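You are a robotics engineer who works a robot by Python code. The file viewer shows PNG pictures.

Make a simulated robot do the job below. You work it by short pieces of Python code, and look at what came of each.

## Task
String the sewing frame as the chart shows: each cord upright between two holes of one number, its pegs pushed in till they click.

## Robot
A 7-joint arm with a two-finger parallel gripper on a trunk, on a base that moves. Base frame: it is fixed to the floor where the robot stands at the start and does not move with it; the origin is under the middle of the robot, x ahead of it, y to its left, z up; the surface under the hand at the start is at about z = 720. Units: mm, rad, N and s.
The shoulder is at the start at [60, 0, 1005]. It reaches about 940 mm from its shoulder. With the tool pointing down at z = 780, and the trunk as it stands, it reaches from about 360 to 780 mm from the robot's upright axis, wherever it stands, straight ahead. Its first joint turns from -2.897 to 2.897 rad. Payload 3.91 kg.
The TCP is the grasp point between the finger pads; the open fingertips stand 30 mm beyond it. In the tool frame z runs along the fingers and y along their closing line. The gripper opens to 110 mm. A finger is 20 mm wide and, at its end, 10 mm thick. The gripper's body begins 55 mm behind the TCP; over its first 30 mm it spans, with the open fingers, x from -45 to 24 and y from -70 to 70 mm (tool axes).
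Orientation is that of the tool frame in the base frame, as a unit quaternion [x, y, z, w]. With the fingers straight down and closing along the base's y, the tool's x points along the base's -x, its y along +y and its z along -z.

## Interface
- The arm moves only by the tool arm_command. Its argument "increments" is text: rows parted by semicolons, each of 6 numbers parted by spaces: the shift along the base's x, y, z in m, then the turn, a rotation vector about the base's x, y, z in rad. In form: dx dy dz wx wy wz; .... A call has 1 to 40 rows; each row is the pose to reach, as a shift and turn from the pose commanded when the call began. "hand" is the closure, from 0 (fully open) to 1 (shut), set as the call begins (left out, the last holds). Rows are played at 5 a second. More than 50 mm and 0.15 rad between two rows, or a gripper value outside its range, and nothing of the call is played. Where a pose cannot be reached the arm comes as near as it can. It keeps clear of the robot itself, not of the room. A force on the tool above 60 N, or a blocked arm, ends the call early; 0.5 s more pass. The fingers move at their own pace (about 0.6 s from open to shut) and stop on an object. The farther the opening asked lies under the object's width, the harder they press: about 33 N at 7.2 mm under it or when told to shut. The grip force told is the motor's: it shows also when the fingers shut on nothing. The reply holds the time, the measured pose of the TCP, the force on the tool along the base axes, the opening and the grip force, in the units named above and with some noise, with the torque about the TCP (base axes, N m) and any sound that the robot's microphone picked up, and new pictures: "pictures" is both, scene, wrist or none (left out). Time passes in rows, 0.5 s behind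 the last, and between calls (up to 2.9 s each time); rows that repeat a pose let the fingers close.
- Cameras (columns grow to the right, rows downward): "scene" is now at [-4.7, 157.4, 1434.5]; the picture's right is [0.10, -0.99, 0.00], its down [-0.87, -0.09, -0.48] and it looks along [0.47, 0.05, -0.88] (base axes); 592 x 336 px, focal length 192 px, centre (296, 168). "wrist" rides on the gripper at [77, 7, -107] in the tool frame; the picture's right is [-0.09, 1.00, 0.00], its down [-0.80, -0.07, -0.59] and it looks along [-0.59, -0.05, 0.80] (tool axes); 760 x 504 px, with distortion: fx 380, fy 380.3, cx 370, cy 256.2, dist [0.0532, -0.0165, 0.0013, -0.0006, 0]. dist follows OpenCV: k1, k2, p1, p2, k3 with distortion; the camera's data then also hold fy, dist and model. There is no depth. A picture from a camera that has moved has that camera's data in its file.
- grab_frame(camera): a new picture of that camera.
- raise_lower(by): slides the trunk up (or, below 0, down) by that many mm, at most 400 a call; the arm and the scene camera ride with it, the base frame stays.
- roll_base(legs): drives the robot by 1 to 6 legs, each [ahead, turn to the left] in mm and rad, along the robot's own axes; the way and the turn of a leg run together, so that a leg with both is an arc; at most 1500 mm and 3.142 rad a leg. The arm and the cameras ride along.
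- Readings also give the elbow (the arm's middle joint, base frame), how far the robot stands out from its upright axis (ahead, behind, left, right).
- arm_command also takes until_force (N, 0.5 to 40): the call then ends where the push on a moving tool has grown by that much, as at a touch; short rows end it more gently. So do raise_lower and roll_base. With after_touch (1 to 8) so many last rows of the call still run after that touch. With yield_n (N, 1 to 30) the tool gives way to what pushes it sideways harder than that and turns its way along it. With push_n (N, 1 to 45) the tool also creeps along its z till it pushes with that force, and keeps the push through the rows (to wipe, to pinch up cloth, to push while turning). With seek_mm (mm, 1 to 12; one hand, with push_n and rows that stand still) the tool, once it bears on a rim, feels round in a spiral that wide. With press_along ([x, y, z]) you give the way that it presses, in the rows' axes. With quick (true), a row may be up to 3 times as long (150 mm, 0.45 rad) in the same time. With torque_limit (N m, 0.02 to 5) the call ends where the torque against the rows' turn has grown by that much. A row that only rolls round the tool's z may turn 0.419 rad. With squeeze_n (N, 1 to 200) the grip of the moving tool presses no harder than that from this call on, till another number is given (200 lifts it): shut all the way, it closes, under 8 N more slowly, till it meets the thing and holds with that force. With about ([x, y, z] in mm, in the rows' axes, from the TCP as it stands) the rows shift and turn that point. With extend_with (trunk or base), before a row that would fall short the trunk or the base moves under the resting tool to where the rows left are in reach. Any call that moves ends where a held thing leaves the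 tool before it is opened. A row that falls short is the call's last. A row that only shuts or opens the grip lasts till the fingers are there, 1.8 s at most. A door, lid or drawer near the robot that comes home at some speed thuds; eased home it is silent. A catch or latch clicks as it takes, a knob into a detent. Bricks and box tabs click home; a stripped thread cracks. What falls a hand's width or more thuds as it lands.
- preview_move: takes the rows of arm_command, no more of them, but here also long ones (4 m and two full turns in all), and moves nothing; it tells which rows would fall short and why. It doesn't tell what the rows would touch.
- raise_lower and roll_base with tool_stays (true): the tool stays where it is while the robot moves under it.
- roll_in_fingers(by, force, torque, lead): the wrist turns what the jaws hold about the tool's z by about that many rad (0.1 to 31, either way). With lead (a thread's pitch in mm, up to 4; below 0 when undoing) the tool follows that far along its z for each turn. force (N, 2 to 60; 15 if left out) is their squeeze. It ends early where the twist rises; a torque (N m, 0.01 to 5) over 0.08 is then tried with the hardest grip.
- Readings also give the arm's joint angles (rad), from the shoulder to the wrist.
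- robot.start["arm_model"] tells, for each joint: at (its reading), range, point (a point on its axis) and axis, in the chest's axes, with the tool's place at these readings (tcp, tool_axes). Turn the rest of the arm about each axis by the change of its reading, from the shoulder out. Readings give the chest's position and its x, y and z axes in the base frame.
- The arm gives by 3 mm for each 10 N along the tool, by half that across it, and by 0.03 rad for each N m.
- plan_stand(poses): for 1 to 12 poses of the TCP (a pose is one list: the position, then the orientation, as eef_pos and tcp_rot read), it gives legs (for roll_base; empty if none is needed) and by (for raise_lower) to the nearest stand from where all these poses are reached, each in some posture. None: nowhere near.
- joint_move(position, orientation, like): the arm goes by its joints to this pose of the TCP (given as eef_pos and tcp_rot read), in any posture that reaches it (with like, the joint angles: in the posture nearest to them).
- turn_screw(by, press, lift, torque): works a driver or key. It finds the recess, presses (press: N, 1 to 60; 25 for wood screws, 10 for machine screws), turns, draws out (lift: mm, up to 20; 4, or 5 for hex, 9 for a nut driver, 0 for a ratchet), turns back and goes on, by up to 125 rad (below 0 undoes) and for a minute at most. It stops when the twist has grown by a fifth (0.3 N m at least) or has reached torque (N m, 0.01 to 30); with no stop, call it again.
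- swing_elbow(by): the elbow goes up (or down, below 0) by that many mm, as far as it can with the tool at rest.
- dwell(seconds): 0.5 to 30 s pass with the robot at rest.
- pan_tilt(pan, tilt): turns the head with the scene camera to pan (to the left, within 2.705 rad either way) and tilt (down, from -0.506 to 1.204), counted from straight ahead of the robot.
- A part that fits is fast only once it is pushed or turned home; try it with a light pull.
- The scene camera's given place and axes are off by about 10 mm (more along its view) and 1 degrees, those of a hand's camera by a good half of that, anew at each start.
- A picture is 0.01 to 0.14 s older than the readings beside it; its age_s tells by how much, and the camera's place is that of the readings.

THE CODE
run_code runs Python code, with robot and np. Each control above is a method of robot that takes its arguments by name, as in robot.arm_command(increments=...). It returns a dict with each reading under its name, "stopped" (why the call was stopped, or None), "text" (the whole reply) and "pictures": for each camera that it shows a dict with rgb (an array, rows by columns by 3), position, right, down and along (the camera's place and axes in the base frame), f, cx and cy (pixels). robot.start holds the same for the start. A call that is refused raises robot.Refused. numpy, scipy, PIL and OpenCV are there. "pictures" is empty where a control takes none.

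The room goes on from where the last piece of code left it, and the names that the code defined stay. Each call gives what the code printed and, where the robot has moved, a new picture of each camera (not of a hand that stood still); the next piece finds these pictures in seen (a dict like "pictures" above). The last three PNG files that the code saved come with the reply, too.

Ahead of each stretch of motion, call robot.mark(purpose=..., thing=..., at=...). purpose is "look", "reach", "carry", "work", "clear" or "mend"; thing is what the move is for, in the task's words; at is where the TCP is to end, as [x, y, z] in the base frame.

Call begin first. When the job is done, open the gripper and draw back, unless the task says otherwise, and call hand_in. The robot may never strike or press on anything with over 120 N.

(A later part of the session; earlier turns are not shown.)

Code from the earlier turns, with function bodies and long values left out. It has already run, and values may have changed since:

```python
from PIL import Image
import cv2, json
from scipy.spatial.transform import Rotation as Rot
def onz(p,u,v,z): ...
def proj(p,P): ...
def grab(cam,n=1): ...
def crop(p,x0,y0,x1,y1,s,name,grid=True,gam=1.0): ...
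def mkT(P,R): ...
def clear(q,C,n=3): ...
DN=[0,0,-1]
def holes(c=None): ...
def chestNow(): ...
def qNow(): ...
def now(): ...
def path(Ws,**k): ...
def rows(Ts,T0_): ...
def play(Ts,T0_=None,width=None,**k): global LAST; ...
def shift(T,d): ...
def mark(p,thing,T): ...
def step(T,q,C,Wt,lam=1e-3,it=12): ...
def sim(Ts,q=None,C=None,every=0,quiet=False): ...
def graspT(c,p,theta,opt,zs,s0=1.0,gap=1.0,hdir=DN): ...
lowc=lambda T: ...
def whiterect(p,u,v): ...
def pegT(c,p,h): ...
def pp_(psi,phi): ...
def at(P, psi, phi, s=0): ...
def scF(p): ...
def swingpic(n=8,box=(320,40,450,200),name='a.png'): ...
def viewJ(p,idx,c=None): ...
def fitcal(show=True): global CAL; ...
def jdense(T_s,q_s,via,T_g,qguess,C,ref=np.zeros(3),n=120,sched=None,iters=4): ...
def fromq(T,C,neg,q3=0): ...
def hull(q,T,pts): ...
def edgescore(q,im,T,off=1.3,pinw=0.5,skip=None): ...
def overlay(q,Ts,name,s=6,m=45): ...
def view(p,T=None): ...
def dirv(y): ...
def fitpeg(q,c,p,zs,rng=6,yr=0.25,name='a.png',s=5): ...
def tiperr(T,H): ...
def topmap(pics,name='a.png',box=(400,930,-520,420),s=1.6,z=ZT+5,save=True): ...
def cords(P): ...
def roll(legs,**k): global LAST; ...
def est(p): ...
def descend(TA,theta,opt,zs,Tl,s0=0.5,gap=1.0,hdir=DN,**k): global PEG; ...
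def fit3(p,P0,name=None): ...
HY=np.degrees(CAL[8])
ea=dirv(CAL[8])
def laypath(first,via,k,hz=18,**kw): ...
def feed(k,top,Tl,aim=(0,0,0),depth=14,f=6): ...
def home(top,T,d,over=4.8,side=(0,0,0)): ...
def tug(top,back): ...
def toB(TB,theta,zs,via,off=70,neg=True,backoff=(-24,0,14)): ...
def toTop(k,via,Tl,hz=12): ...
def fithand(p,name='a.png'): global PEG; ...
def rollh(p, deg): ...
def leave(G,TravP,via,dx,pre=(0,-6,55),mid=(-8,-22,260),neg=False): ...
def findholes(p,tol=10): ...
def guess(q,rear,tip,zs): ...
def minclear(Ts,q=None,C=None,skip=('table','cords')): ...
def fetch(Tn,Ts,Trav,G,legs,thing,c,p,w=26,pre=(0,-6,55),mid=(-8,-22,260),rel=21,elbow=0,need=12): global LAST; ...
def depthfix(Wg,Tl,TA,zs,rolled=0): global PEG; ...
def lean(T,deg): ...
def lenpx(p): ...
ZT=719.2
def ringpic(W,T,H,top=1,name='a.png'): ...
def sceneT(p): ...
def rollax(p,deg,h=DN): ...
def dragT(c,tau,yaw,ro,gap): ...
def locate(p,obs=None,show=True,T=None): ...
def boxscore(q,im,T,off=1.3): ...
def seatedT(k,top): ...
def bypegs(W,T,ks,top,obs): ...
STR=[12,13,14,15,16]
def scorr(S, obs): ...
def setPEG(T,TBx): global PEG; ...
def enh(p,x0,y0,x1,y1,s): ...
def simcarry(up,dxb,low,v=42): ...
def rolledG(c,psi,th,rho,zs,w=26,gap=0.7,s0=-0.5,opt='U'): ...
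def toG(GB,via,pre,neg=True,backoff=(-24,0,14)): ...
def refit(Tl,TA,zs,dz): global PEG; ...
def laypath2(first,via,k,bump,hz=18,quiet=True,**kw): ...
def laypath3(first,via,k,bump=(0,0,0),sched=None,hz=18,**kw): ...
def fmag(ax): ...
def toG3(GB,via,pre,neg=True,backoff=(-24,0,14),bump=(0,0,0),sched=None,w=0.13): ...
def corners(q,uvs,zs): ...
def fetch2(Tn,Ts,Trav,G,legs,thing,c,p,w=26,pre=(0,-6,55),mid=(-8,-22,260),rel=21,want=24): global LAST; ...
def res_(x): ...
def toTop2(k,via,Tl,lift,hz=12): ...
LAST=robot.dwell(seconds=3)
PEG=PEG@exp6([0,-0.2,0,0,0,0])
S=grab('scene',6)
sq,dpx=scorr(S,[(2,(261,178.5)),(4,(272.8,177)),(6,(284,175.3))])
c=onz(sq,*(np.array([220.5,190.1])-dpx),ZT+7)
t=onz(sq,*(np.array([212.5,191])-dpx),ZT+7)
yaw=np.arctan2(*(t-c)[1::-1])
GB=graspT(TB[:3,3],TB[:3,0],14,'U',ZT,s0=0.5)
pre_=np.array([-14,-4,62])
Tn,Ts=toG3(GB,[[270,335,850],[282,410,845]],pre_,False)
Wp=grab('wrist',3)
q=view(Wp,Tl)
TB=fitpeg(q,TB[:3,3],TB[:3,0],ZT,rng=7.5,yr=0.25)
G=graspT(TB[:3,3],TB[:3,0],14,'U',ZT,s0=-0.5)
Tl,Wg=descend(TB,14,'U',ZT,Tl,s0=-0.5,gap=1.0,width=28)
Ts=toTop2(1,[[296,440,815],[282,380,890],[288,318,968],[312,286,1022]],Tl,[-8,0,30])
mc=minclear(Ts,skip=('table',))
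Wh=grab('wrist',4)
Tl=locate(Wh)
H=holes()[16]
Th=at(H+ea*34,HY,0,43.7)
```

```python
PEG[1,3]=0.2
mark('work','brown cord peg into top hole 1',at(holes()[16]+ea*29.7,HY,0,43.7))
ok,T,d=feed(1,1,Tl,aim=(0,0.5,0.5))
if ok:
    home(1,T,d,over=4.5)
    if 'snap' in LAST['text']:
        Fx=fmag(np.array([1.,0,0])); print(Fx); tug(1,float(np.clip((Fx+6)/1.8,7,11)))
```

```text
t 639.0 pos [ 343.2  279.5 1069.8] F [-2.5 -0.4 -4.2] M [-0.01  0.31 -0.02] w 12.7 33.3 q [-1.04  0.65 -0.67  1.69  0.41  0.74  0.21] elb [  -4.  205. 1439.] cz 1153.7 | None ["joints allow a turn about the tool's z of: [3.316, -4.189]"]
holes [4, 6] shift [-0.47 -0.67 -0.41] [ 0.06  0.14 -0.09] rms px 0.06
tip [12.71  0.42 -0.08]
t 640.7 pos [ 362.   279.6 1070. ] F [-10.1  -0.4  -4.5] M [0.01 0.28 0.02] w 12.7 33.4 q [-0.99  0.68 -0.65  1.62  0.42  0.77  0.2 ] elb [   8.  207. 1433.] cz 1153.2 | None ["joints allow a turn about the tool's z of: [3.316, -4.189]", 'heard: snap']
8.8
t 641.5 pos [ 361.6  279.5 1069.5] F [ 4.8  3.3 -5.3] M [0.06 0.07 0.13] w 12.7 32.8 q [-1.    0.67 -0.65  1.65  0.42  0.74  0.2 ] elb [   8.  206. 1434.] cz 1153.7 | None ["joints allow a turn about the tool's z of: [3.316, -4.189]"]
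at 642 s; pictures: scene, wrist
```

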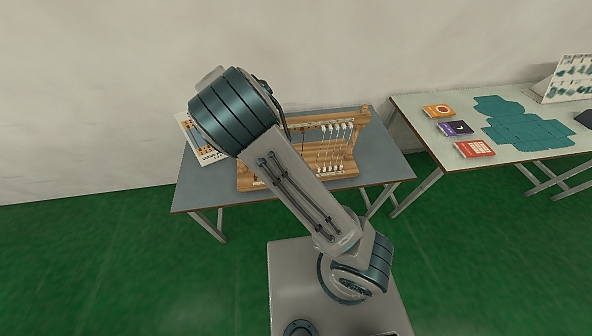

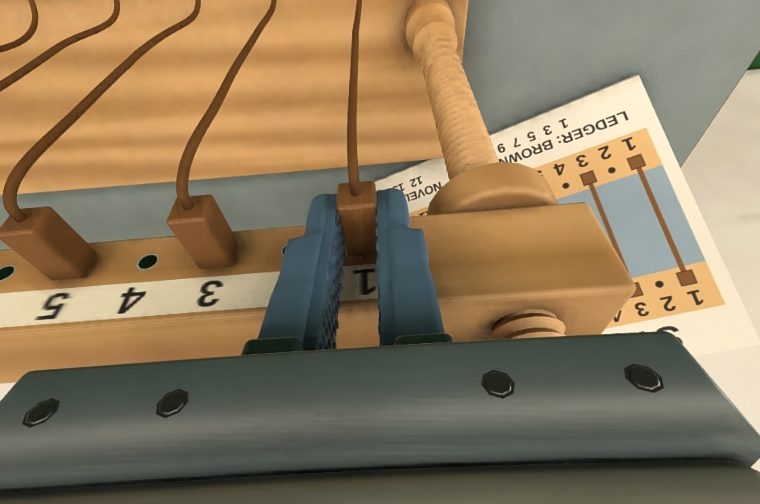

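```python
STR.append(1)
Tn=now(); out_=shift(Tn,-Tn[:3,2]*38+np.array([-14,0,0]))
Rf=graspT([0,0,0],ea,27,'U',0)[:3,:3]; Tf=mkT([205,70,1120],Rf)
T1=path([shift(Tn,[1,0,-1]),out_],ramp=2); q1=sim(T1); T2s=path([out_,mkT([265,205,1125],(Rot.from_matrix(Rf)*Rot.from_rotvec(Rot.from_matrix(Rf.T@Tn[:3,:3]).as_rotvec()*0.6)).as_matrix()),Tf],ramp=3); sim(T2s,q1)
assert minclear(T1+T2s)>=15
r=robot.preview_move(increments=rows(T1+T2s,Tn)); print(r['text']); assert 'every row' in r['text']
mark('clear','strung sewing frame',Tf)
play([shift(Tn,[1,0,-1])]*3+T1,Tn,width=22)
Tn=now(); play(T2s,Tn,width=110)
W=grab('wrist',6); S=grab('scene',6)
Image.fromarray(np.ascontiguousarray(W['rgb'][::-1,::-1])).resize((1520,1008),Image.BICUBIC).save('a.png'); crop(S,160,80,420,220,5,'b.png',grid=False)
```

```text
rows 3 end q [-1.07  0.58 -0.69  1.69  0.35  0.78  0.25] max dq 0.06 err 0.0 lim 0.88 ['hand-postL 34@0', 'hand-bar 66@0', 'flange-postL 72@0', 'hand-cords 74@0', 'flange-bar 79@0']
rows 11 end q [-1.28 -0.14 -0.97  2.47 -0.71  0.36  0.88] max dq 0.24 err 0.0 lim 0.09 ['hand-postL 71@0', 'hand-bar 99@0', 'flange-postL 106@0', 'hand-cords 109@0', 'flange-bar 116@0']
every row is in reach
t 643.2 pos [ 333.8  278.8 1108.3] F [0.  0.7 0.2] M [-0.02  0.01 -0.01] w 21.9 0.1 q [-1.08  0.58 -0.71  1.69  0.35  0.8   0.26] elb [ -22.  190. 1455.] cz 1154.2 | None ["joints allow a turn about the tool's z of: [3.316, -4.189]"]
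t 645.6 pos [ 204.8   68.7 1119.8] F [0.4 0.1 0.1] M [ 0.   -0.01  0.  ] w 109.5 0.1 q [-1.42 -0.17 -1.09  2.47 -0.78  0.39  0.96] elb [-126.  -50. 1533.] cz 1154.4 | None ["joints allow a turn about the tool's z of: [2.269, -4.538]"]
at 646 s; pictures: scene, wrist, a.png, b.png
```

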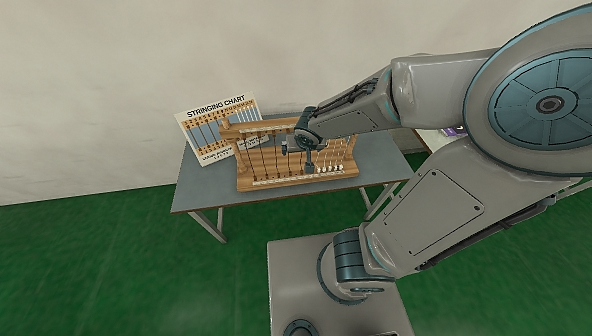

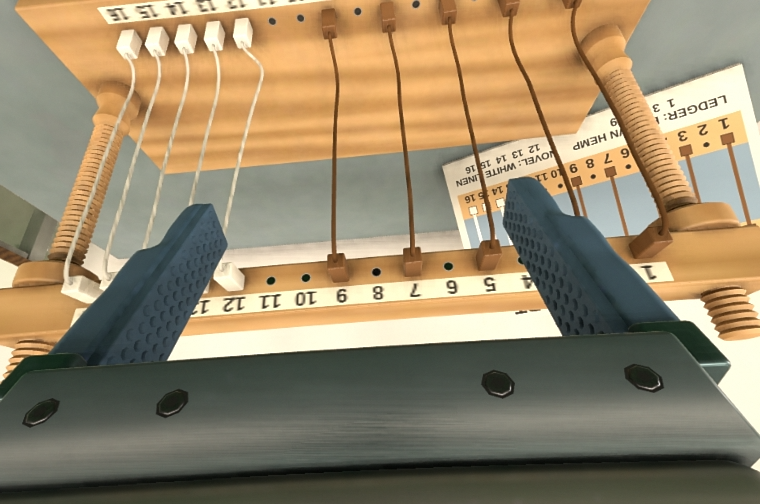

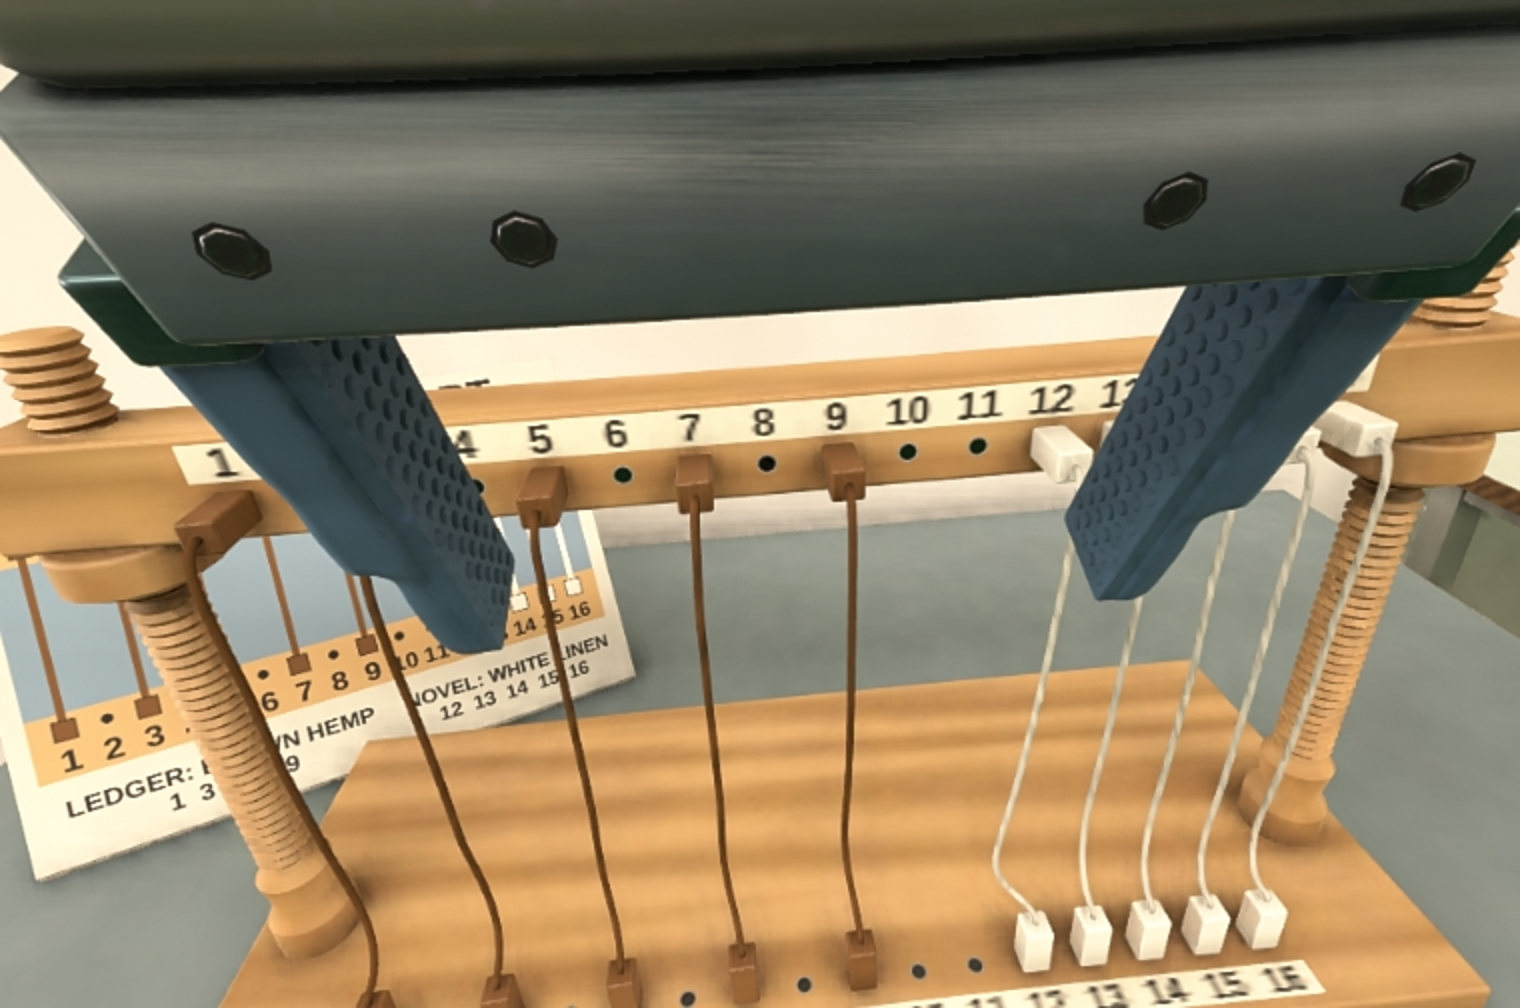

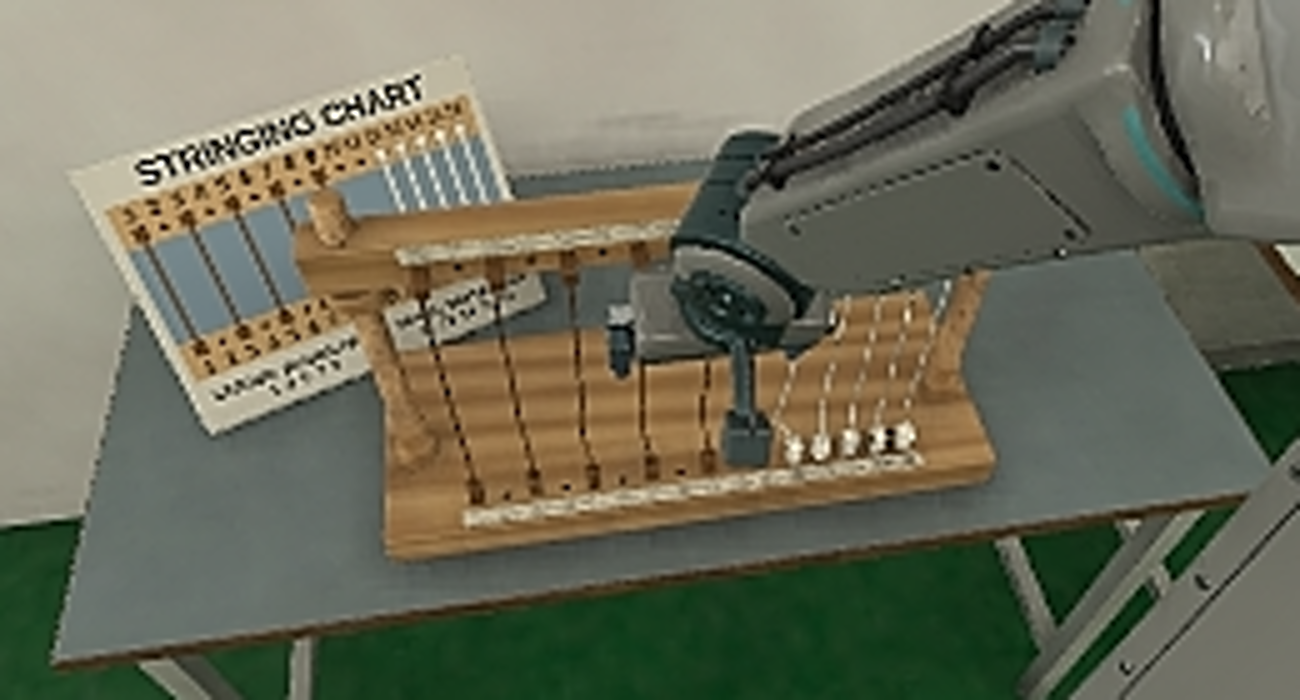

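```python
T_=locate(W); q=view(W,T_); im=cv2.resize(W['rgb'],None,fx=2,fy=2,interpolation=cv2.INTER_CUBIC).copy(); Hs=holes()
for k in STR:
    for P in (Hs[k-1]+[0,0,28],Hs[k+15]-ea*28):
        u,v=proj(q,np.array([P]))[0]; cv2.circle(im,(int(u*2+1),int(v*2+1)),3,(255,0,0),-1)
Image.fromarray(np.ascontiguousarray(im[:680][::-1,::-1])).save('a.png'); print(clear(qNow(),chestNow(),3), LAST['gripper_width'])
```

```text
holes [8, 10, 11, 6, 8, 10, 11] shift [0.04 0.01 0.51] [-0.58  0.49  0.01] rms px 0.05
[(188, 'hand', 'cords'), (203, 'hand', 'bar'), (213, 'flange', 'cords')] 109.5
at 646 s; pictures: a.png
```

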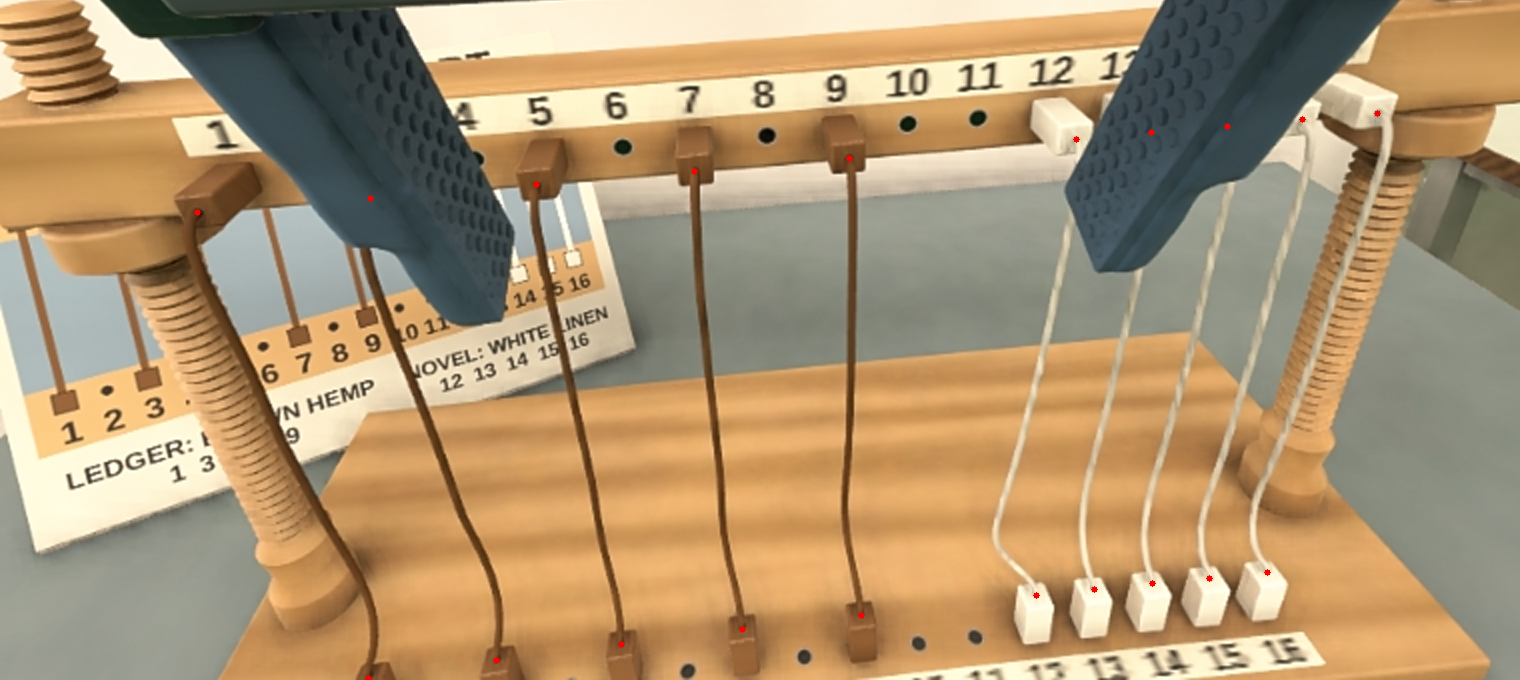

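Request:
hand_in()

```text
Handed in.
```

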